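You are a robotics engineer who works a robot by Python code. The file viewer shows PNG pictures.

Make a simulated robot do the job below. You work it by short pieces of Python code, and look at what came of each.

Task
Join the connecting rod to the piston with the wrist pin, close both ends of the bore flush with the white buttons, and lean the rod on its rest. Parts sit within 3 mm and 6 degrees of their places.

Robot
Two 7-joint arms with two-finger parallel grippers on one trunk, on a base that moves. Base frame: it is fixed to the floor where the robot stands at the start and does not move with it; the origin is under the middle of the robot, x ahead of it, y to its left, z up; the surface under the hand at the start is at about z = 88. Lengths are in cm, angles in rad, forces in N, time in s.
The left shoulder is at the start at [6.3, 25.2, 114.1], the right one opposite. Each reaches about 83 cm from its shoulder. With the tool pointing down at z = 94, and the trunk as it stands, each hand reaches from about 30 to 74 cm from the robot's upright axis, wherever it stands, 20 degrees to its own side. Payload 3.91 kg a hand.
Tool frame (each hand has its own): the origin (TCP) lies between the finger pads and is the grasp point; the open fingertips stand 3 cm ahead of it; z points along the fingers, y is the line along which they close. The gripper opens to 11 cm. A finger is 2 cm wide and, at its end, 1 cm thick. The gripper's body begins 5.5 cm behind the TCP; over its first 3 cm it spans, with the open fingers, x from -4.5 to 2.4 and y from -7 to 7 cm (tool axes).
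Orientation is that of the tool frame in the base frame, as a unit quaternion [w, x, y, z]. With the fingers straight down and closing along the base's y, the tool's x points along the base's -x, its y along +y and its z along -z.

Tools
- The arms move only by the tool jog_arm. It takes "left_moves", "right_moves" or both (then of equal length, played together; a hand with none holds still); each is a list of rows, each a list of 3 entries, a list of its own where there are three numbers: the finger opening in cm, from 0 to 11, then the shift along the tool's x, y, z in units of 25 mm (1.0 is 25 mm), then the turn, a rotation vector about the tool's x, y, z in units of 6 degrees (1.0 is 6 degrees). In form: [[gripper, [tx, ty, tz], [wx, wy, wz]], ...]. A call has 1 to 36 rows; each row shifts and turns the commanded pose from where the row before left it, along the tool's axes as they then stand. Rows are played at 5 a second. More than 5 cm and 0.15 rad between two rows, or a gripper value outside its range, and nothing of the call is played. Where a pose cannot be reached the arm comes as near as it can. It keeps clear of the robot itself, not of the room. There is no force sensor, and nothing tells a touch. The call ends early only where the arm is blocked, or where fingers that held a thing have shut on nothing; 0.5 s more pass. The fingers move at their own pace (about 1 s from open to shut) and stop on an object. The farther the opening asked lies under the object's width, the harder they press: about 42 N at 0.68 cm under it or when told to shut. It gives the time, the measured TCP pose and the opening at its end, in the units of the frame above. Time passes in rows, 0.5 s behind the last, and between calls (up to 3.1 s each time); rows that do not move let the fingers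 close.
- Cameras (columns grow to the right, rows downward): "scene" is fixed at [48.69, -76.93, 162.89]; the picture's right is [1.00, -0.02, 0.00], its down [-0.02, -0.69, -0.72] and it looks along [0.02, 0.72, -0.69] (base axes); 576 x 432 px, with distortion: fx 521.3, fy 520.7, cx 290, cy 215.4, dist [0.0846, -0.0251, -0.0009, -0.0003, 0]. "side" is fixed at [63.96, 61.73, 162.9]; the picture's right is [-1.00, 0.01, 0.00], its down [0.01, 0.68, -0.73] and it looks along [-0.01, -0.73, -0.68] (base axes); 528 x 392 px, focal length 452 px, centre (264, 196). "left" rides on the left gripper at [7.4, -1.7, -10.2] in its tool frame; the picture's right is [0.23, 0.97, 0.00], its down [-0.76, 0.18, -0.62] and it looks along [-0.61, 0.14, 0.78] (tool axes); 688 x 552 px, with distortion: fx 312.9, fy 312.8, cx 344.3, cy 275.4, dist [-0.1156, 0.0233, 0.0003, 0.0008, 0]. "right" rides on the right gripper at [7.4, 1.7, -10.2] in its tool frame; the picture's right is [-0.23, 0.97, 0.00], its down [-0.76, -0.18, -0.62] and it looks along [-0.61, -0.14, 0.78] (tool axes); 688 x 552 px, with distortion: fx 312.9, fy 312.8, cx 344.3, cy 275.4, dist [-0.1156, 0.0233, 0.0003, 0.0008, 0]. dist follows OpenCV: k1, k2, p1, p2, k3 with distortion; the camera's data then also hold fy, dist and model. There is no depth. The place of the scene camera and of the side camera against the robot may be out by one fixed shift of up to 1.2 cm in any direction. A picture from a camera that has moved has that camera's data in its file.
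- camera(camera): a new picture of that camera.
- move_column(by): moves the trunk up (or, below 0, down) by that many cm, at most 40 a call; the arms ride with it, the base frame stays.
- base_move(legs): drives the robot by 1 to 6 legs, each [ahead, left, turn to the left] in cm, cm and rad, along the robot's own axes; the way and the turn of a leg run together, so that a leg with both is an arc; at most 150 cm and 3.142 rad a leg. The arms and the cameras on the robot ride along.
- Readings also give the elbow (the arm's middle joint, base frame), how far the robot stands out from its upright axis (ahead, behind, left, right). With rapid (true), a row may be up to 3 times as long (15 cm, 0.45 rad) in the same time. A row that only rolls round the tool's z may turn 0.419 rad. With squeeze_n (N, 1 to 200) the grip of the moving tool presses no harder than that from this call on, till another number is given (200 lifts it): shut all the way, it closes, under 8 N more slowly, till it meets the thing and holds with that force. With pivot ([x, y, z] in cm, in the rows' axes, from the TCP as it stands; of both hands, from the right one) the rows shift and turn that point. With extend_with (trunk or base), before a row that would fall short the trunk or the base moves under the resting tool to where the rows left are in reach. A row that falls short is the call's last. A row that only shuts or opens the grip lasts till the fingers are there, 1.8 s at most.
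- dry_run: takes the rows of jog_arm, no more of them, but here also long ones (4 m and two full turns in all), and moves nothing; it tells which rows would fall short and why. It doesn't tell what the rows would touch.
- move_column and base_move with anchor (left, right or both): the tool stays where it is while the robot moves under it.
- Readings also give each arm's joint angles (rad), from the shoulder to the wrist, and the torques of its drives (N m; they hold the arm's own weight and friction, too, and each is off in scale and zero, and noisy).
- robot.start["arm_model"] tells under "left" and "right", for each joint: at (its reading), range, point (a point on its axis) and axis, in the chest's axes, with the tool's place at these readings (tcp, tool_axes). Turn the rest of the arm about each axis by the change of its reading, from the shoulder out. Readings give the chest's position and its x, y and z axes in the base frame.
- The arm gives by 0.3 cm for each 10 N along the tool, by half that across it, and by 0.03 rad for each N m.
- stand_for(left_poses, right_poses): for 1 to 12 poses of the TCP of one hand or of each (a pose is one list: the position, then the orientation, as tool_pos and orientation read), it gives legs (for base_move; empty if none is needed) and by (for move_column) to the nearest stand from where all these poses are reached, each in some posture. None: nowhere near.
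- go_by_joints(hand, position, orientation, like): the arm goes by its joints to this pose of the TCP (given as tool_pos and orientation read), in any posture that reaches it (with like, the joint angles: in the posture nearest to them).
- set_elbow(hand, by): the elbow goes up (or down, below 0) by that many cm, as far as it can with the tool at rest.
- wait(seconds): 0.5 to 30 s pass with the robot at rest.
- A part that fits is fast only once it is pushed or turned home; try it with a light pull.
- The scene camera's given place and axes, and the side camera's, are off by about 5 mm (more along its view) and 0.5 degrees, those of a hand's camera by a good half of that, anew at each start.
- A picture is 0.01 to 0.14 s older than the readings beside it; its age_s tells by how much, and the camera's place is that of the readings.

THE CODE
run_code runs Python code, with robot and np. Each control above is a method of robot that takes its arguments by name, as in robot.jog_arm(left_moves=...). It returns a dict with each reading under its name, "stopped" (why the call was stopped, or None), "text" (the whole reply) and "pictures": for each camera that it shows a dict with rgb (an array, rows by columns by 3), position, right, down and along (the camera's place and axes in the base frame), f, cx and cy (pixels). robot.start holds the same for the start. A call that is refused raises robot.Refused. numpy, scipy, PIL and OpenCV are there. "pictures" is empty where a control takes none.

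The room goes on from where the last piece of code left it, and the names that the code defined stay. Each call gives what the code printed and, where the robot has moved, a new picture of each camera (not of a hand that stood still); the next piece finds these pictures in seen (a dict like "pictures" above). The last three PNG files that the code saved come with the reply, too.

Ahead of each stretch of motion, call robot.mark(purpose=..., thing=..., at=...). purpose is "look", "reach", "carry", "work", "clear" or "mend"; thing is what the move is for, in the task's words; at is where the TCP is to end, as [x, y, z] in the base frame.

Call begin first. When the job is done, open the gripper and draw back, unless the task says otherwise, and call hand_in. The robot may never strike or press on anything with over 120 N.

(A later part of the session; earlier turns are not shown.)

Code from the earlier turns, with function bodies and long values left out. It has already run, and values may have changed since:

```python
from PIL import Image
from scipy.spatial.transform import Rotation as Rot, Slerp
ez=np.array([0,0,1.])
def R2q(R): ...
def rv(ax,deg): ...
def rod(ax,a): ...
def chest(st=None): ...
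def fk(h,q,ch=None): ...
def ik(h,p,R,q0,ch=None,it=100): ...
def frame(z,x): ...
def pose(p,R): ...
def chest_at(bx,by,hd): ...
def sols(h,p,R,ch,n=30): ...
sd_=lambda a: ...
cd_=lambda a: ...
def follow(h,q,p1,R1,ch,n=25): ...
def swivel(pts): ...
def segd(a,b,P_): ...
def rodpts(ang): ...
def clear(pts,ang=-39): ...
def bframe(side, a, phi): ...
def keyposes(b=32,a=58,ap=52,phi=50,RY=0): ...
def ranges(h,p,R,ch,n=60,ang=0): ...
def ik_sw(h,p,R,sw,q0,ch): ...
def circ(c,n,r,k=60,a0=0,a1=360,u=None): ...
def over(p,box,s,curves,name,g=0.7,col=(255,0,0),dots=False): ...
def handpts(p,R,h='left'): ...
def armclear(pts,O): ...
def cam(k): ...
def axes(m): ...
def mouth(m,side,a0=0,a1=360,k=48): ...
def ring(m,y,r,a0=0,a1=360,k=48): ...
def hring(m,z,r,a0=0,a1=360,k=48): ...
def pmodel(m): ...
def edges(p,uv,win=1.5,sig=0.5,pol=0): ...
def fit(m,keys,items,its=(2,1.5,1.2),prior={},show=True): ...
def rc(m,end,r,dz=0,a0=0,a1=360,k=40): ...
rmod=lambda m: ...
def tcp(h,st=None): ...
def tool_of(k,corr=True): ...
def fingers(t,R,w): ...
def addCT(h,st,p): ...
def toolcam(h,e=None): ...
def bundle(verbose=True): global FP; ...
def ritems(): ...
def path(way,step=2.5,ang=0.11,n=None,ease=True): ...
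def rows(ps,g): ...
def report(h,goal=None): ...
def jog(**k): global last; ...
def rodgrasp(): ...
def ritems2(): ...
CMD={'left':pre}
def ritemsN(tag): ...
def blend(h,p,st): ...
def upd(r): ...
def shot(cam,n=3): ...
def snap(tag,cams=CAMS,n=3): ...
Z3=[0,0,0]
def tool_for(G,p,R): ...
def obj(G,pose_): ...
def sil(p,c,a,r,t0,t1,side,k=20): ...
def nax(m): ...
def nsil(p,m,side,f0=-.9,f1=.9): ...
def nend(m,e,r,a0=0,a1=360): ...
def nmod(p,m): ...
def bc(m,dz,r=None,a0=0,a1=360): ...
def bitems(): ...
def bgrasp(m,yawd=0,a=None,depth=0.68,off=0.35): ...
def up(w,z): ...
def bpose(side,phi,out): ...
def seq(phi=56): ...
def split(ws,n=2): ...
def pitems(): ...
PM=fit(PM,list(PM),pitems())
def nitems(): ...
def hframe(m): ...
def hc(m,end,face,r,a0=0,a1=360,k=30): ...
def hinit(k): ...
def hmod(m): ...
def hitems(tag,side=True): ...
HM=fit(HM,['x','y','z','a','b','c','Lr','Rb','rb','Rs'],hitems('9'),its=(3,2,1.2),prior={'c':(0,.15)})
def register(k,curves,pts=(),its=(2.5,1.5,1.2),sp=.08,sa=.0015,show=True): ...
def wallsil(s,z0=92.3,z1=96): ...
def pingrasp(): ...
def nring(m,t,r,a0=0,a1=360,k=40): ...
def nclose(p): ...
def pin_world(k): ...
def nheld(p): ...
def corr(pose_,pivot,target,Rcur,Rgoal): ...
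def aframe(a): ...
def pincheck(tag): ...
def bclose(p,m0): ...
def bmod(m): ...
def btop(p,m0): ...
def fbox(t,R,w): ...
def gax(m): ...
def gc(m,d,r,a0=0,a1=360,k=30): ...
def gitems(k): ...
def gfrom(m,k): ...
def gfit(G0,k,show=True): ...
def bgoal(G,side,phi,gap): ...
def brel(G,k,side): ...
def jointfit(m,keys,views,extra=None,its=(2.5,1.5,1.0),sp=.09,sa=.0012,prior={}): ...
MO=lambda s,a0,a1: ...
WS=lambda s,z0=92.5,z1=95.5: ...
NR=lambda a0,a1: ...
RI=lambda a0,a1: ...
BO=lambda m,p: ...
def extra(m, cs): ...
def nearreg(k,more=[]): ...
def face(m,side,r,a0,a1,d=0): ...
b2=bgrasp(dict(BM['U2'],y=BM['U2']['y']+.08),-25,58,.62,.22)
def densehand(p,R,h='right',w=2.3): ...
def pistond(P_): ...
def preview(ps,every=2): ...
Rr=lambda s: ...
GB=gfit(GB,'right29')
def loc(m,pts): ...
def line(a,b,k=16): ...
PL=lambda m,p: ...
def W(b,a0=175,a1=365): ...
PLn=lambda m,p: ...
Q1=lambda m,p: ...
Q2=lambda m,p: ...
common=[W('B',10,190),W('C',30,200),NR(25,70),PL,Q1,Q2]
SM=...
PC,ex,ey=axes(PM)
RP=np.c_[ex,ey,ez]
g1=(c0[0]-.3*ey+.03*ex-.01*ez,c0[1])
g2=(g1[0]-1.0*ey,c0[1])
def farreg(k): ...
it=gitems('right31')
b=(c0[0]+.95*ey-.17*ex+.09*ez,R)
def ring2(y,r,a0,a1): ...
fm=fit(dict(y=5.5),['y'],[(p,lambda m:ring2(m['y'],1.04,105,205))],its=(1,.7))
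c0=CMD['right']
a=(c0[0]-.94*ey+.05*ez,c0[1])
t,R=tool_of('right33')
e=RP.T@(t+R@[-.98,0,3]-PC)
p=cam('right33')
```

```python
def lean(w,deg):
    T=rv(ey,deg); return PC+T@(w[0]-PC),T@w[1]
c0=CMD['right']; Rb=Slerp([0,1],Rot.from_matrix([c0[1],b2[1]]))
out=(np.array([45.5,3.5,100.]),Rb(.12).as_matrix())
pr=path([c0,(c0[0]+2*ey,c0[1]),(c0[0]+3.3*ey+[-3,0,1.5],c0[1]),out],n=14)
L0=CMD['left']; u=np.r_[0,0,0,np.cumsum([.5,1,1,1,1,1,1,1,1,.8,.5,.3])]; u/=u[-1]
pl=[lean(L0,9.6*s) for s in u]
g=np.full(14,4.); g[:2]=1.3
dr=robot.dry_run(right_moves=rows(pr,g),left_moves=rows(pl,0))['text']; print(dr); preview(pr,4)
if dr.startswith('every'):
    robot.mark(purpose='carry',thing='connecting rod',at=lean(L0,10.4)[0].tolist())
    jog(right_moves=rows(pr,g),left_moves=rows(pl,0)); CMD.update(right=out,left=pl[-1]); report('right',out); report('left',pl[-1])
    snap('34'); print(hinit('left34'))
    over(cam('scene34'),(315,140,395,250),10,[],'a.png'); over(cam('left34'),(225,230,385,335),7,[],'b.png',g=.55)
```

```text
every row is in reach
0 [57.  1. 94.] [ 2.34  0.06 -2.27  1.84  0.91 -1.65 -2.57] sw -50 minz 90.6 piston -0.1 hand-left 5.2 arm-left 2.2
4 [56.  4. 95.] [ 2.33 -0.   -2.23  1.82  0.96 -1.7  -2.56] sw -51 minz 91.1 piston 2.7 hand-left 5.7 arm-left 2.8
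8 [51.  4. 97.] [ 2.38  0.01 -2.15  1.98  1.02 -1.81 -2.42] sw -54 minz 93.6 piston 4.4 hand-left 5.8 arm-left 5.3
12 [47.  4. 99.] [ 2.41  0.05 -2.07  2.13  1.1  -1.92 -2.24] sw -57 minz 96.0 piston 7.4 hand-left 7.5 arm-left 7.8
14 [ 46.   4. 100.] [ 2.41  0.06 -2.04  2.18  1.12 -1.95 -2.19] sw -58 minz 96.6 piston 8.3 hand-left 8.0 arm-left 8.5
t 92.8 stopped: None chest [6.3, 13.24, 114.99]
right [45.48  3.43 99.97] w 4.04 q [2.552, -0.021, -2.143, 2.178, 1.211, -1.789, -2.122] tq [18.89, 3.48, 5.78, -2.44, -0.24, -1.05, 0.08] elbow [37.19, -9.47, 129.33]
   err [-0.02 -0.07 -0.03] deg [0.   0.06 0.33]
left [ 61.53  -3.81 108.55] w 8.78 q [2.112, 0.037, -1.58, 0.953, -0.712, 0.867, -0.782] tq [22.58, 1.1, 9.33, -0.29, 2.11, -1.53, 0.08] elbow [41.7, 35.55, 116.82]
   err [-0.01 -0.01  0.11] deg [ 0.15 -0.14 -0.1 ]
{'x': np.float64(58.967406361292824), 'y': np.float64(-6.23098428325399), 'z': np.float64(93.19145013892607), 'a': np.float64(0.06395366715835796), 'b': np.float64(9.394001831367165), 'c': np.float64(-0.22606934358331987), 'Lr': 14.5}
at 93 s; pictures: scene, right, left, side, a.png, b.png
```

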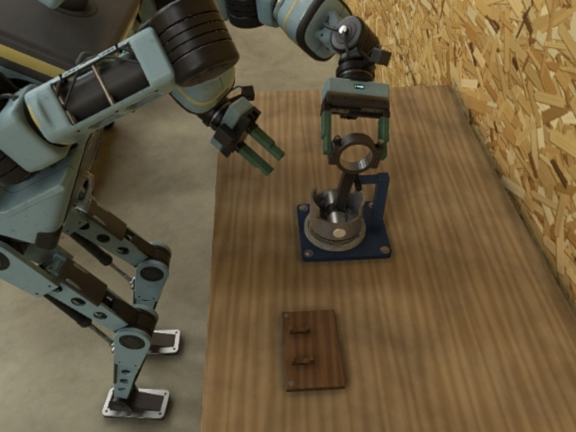

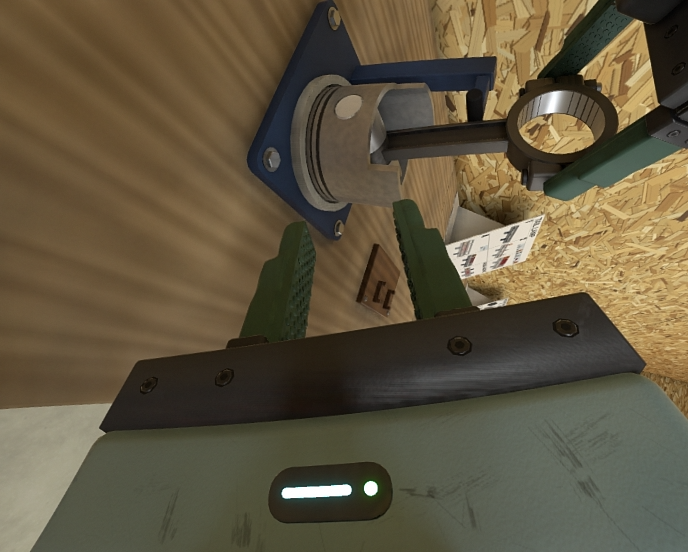

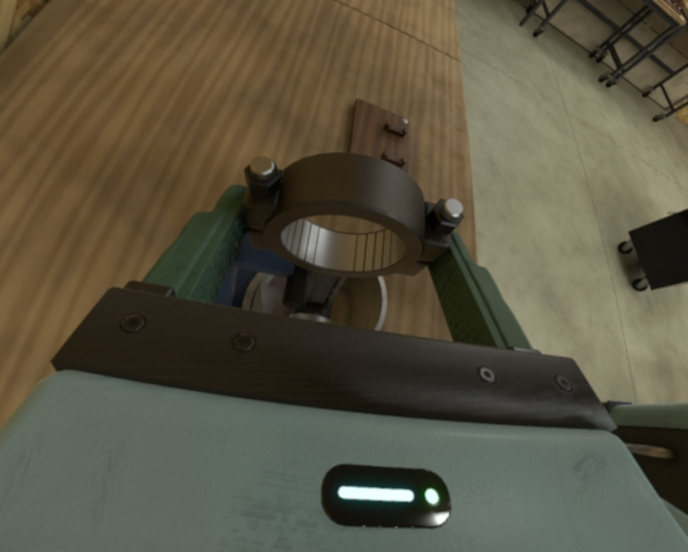

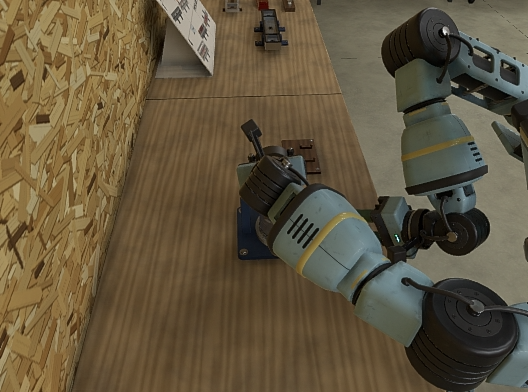

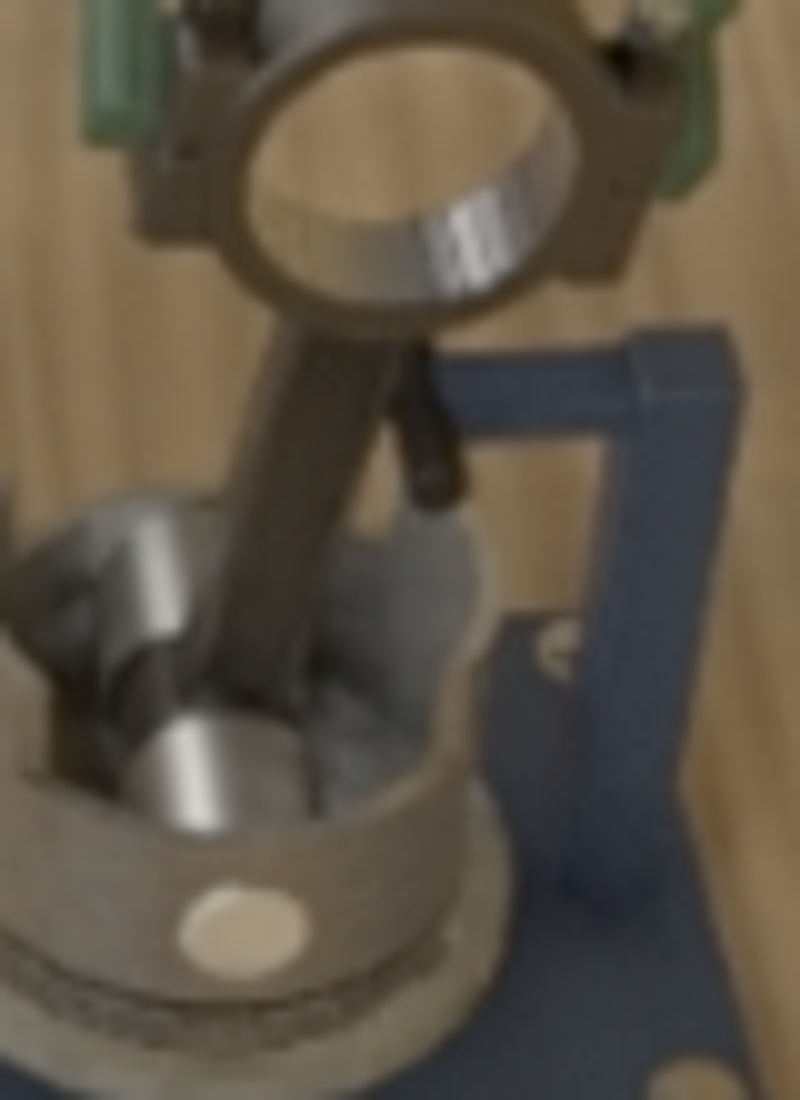

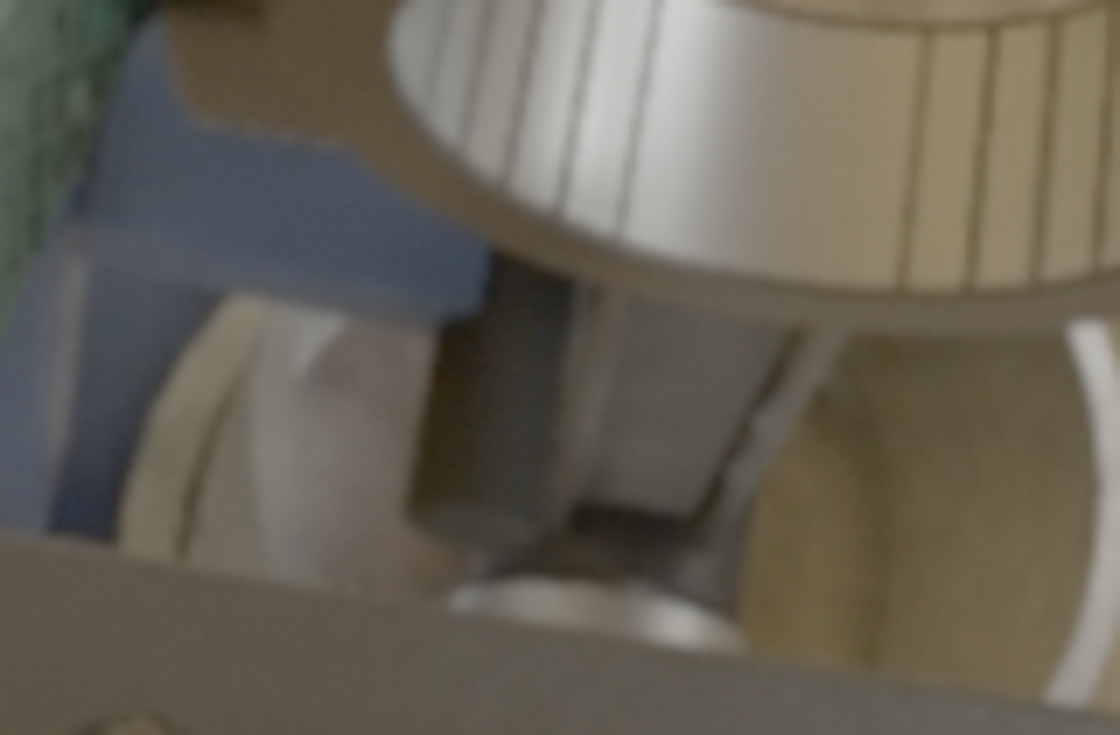

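```python
a=lean(L0,10.3)
jog(left_moves=rows([CMD['left'],a,a],0)); CMD['left']=a; report('left',a)
b=(a[0]-4*a[1][:,2],a[1]); c=(a[0]-10*a[1][:,2]+[-2,0,0],a[1])
robot.mark(purpose='clear',thing='connecting rod',at=c[0].tolist())
rr=[[11,Z3,Z3]]+rows(path([a,b,c],n=7),11); dr=robot.dry_run(left_moves=rr)['text']; print(dr)
if dr.startswith('every'):
    jog(left_moves=rr); CMD['left']=c; report('left',c)
snap('35')
over(cam('scene35'),(295,125,400,265),8,[],'a.png'); over(cam('right35'),(240,0,630,250),3,[],'b.png'); over(cam('left35'),(200,120,500,340),4,[],'c.png')
```

```text
t 93.5 stopped: None chest [6.3, 13.24, 114.99]
left [ 61.71  -3.78 108.51] w 8.78 q [2.108, 0.03, -1.574, 0.935, -0.705, 0.881, -0.787] tq [22.63, 1.11, 9.49, 0.02, 2.19, -1.61, 0.19] elbow [41.96, 35.64, 116.71]
   err [-0.01  0.01  0.1 ] deg [-0.13 -0.41 -0.13]
every row is in reach
t 96.4 stopped: None chest [6.28, 13.23, 115.04]
left [ 60.27   4.72 113.7 ] w 10.97 q [2.189, 0.295, -1.545, 1.215, -0.705, 0.922, -0.696] tq [18.52, 0.86, 7.12, -0.5, 0.61, -0.77, 0.02] elbow [41.23, 44.63, 119.3]
   err [ 0.   -0.09  0.22] deg [-0.02 -0.08 -0.05]
at 96 s; pictures: scene, left, side, a.png, b.png, c.png
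```

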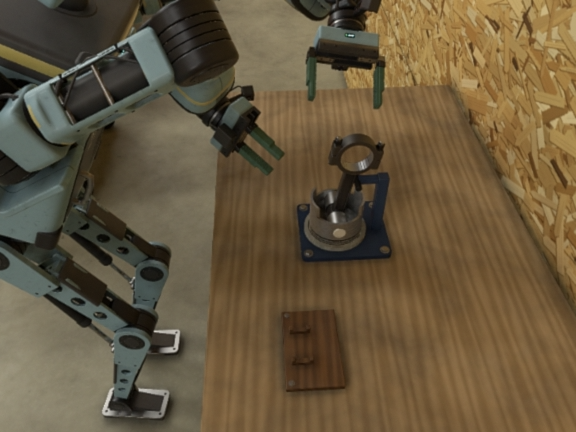

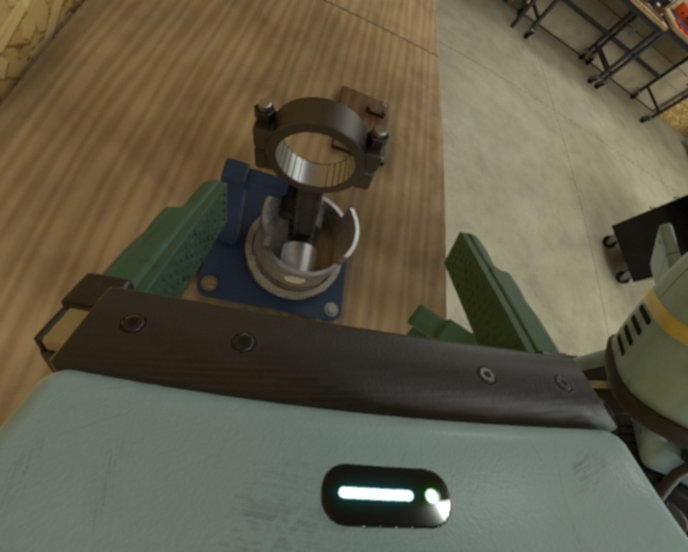

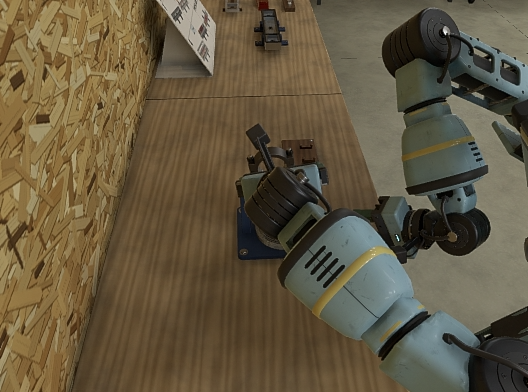

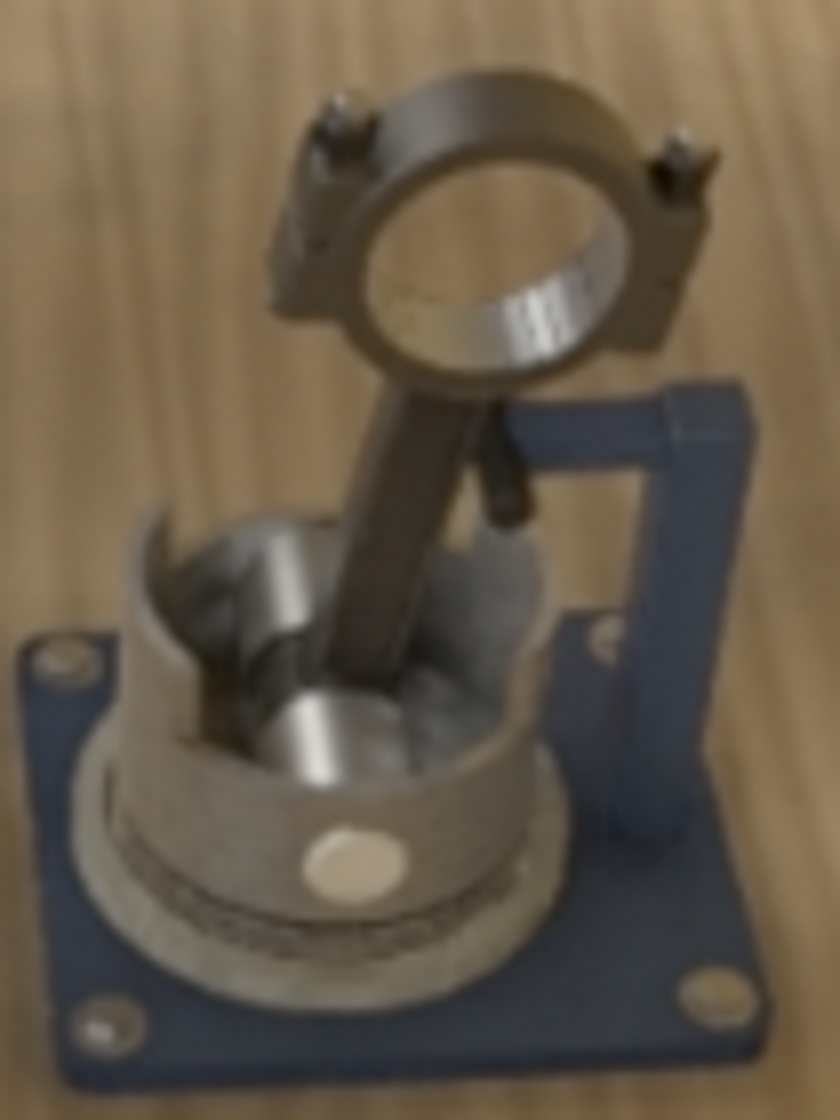

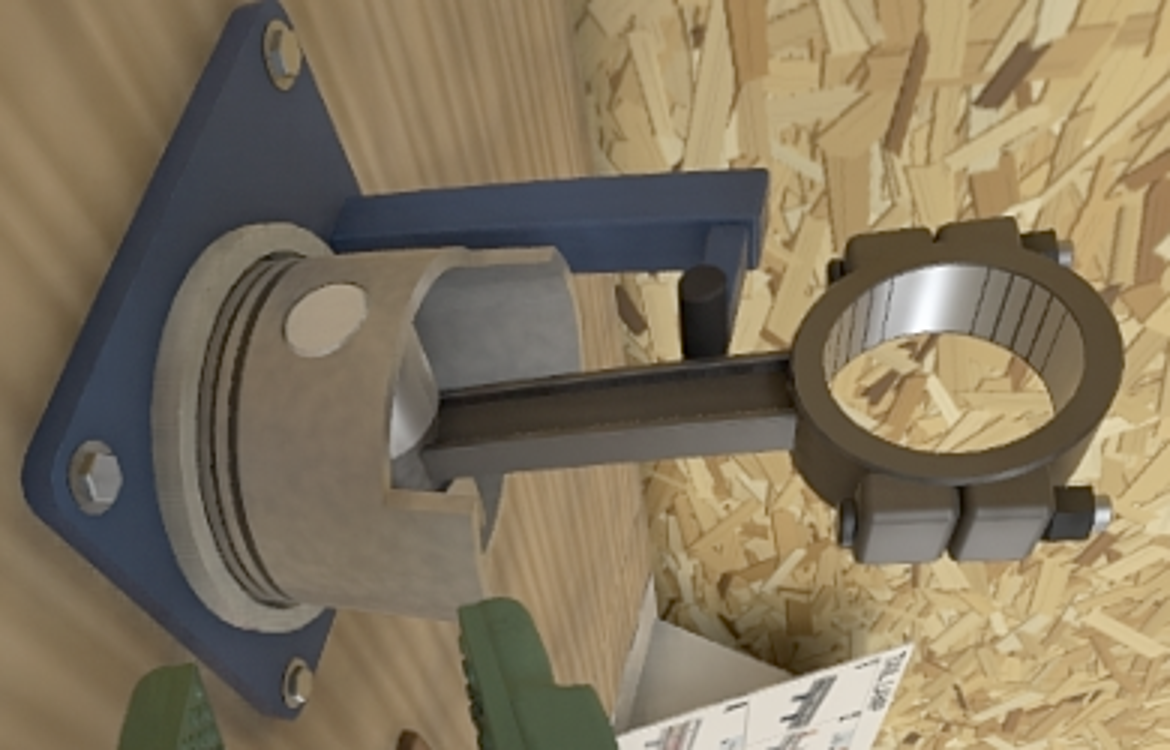

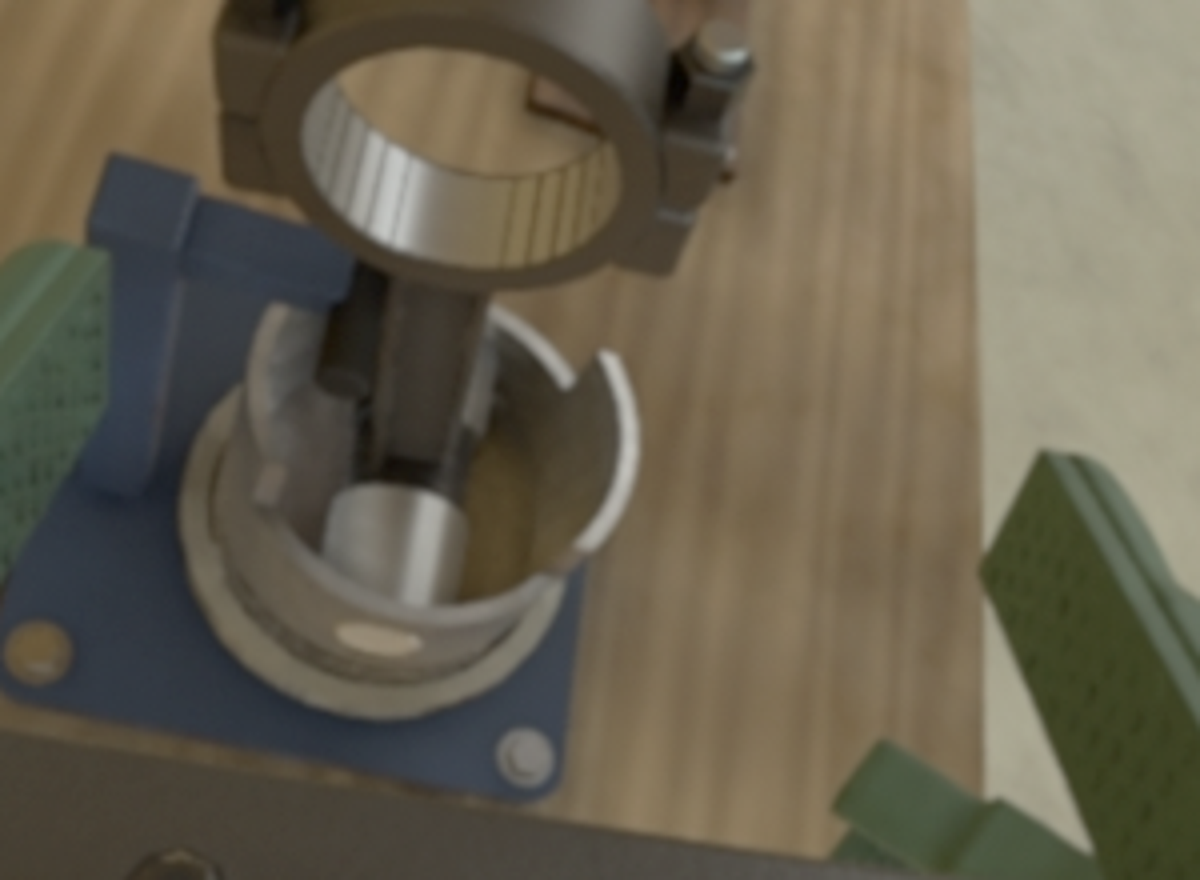

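```python
jointfit(SM,[],{'right35':[W('B',40,220),W('C',50,220),NR(60,190),PL,Q1,WS(1,92,95),WS(-1,92,95)]},its=(3,2,1))
r5,l5,s5=cam('right35'),cam('left35'),cam('scene35')
m=dict(HM,x=PC[0],y=PC[1],z=PC[2]-.05,a=0,b=10.3,c=0)
m=fit(m,['a','b','y','z'],[(r5,lambda m:hc(m,1,1,m['rb'],0,360,60)),(r5,lambda m:hc(m,1,1,m['Rb'],30,110)),(s5,lambda m:hc(m,1,1,m['Rb'],55,125)),(s5,lambda m:hc(m,1,-1,m['rb'],30,170))],its=(4,2,1),prior={'y':(PC[1],.1)})
bar=dict(bx=3.19,bz=101.5,br=.5)
bs=lambda m,s,p,t0,t1:sil(p,loc(SM,[[m['bx'],0,m['bz']]])[0],ey,m['br'],t0,t1,s,12)
its=[(p,lambda m,s=s,p=p,t=t:bs(m,s,p,*t)) for p,t in [(r5,(1,2.2)),(cam('right30'),(-2,2)),(cam('scene0'),(-2.2,-1)),(cam('left1'),(1,2.3))] for s in [1,-1]]
bar=fit(bar,['bx','bz','br'],its,its=(3,1.5,1))
sh=fit(dict(w=1.05),['w'],[(r5,lambda q:hframe(m)[0]+line([q['w'],.6,7],[q['w'],.6,10])@hframe(m)[1].T)],its=(2,1))
q=hframe(m)[1].T@(loc(SM,[[bar['bx'],0,bar['bz']]])[0]-hframe(m)[0]); print('bar in rod frame',q,'gap',q[0]-bar['br']-sh['w'])
fit(dict(y=-5.1),['y'],[(s5,lambda m:ring2(m['y'],1.13,0,360))],its=(1.5,1))
over(r5,(325,80,375,130),16,[(ring2(5.05,1.04,0,360),(0,255,0)),mouth(PM,1,0,360,24)],'a.png',dots=True)
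```

```text
right35 [-0.03 -0.    0.05] 0.14/0.42 0.05/0.17 -0.10/0.28 0.00/0.08 0.13/0.21 -0.11/0.20 -0.15/0.16
{}
{'a': 0.692, 'b': 10.08, 'y': -5.972, 'z': 92.971}
 res ['0.32/0.30', '0.27/0.25', '0.61/0.13', '0.15/0.18']
{'bx': 3.223, 'bz': 101.442, 'br': 0.594}
 res ['-0.16/0.25', '0.18/0.11', '-0.02/0.09', '-0.00/0.27', '0.24/0.14', '0.06/0.08', '0.05/0.06', '-0.29/0.10']
{'w': 1.003}
 res ['0.01/0.23']
bar in rod frame [ 1.685 -0.03   8.904] gap 0.08770064303323366
{'y': -5.141}
 res ['-0.25/0.21']
at 96 s; pictures: a.png
```

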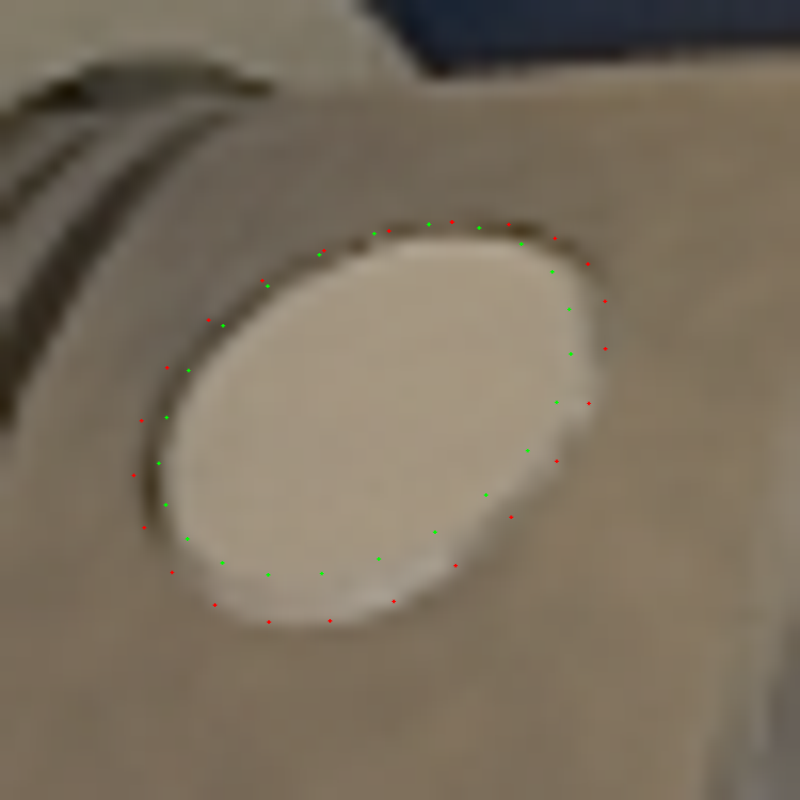

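Request:
hand_in()

```text
Handed in.
```

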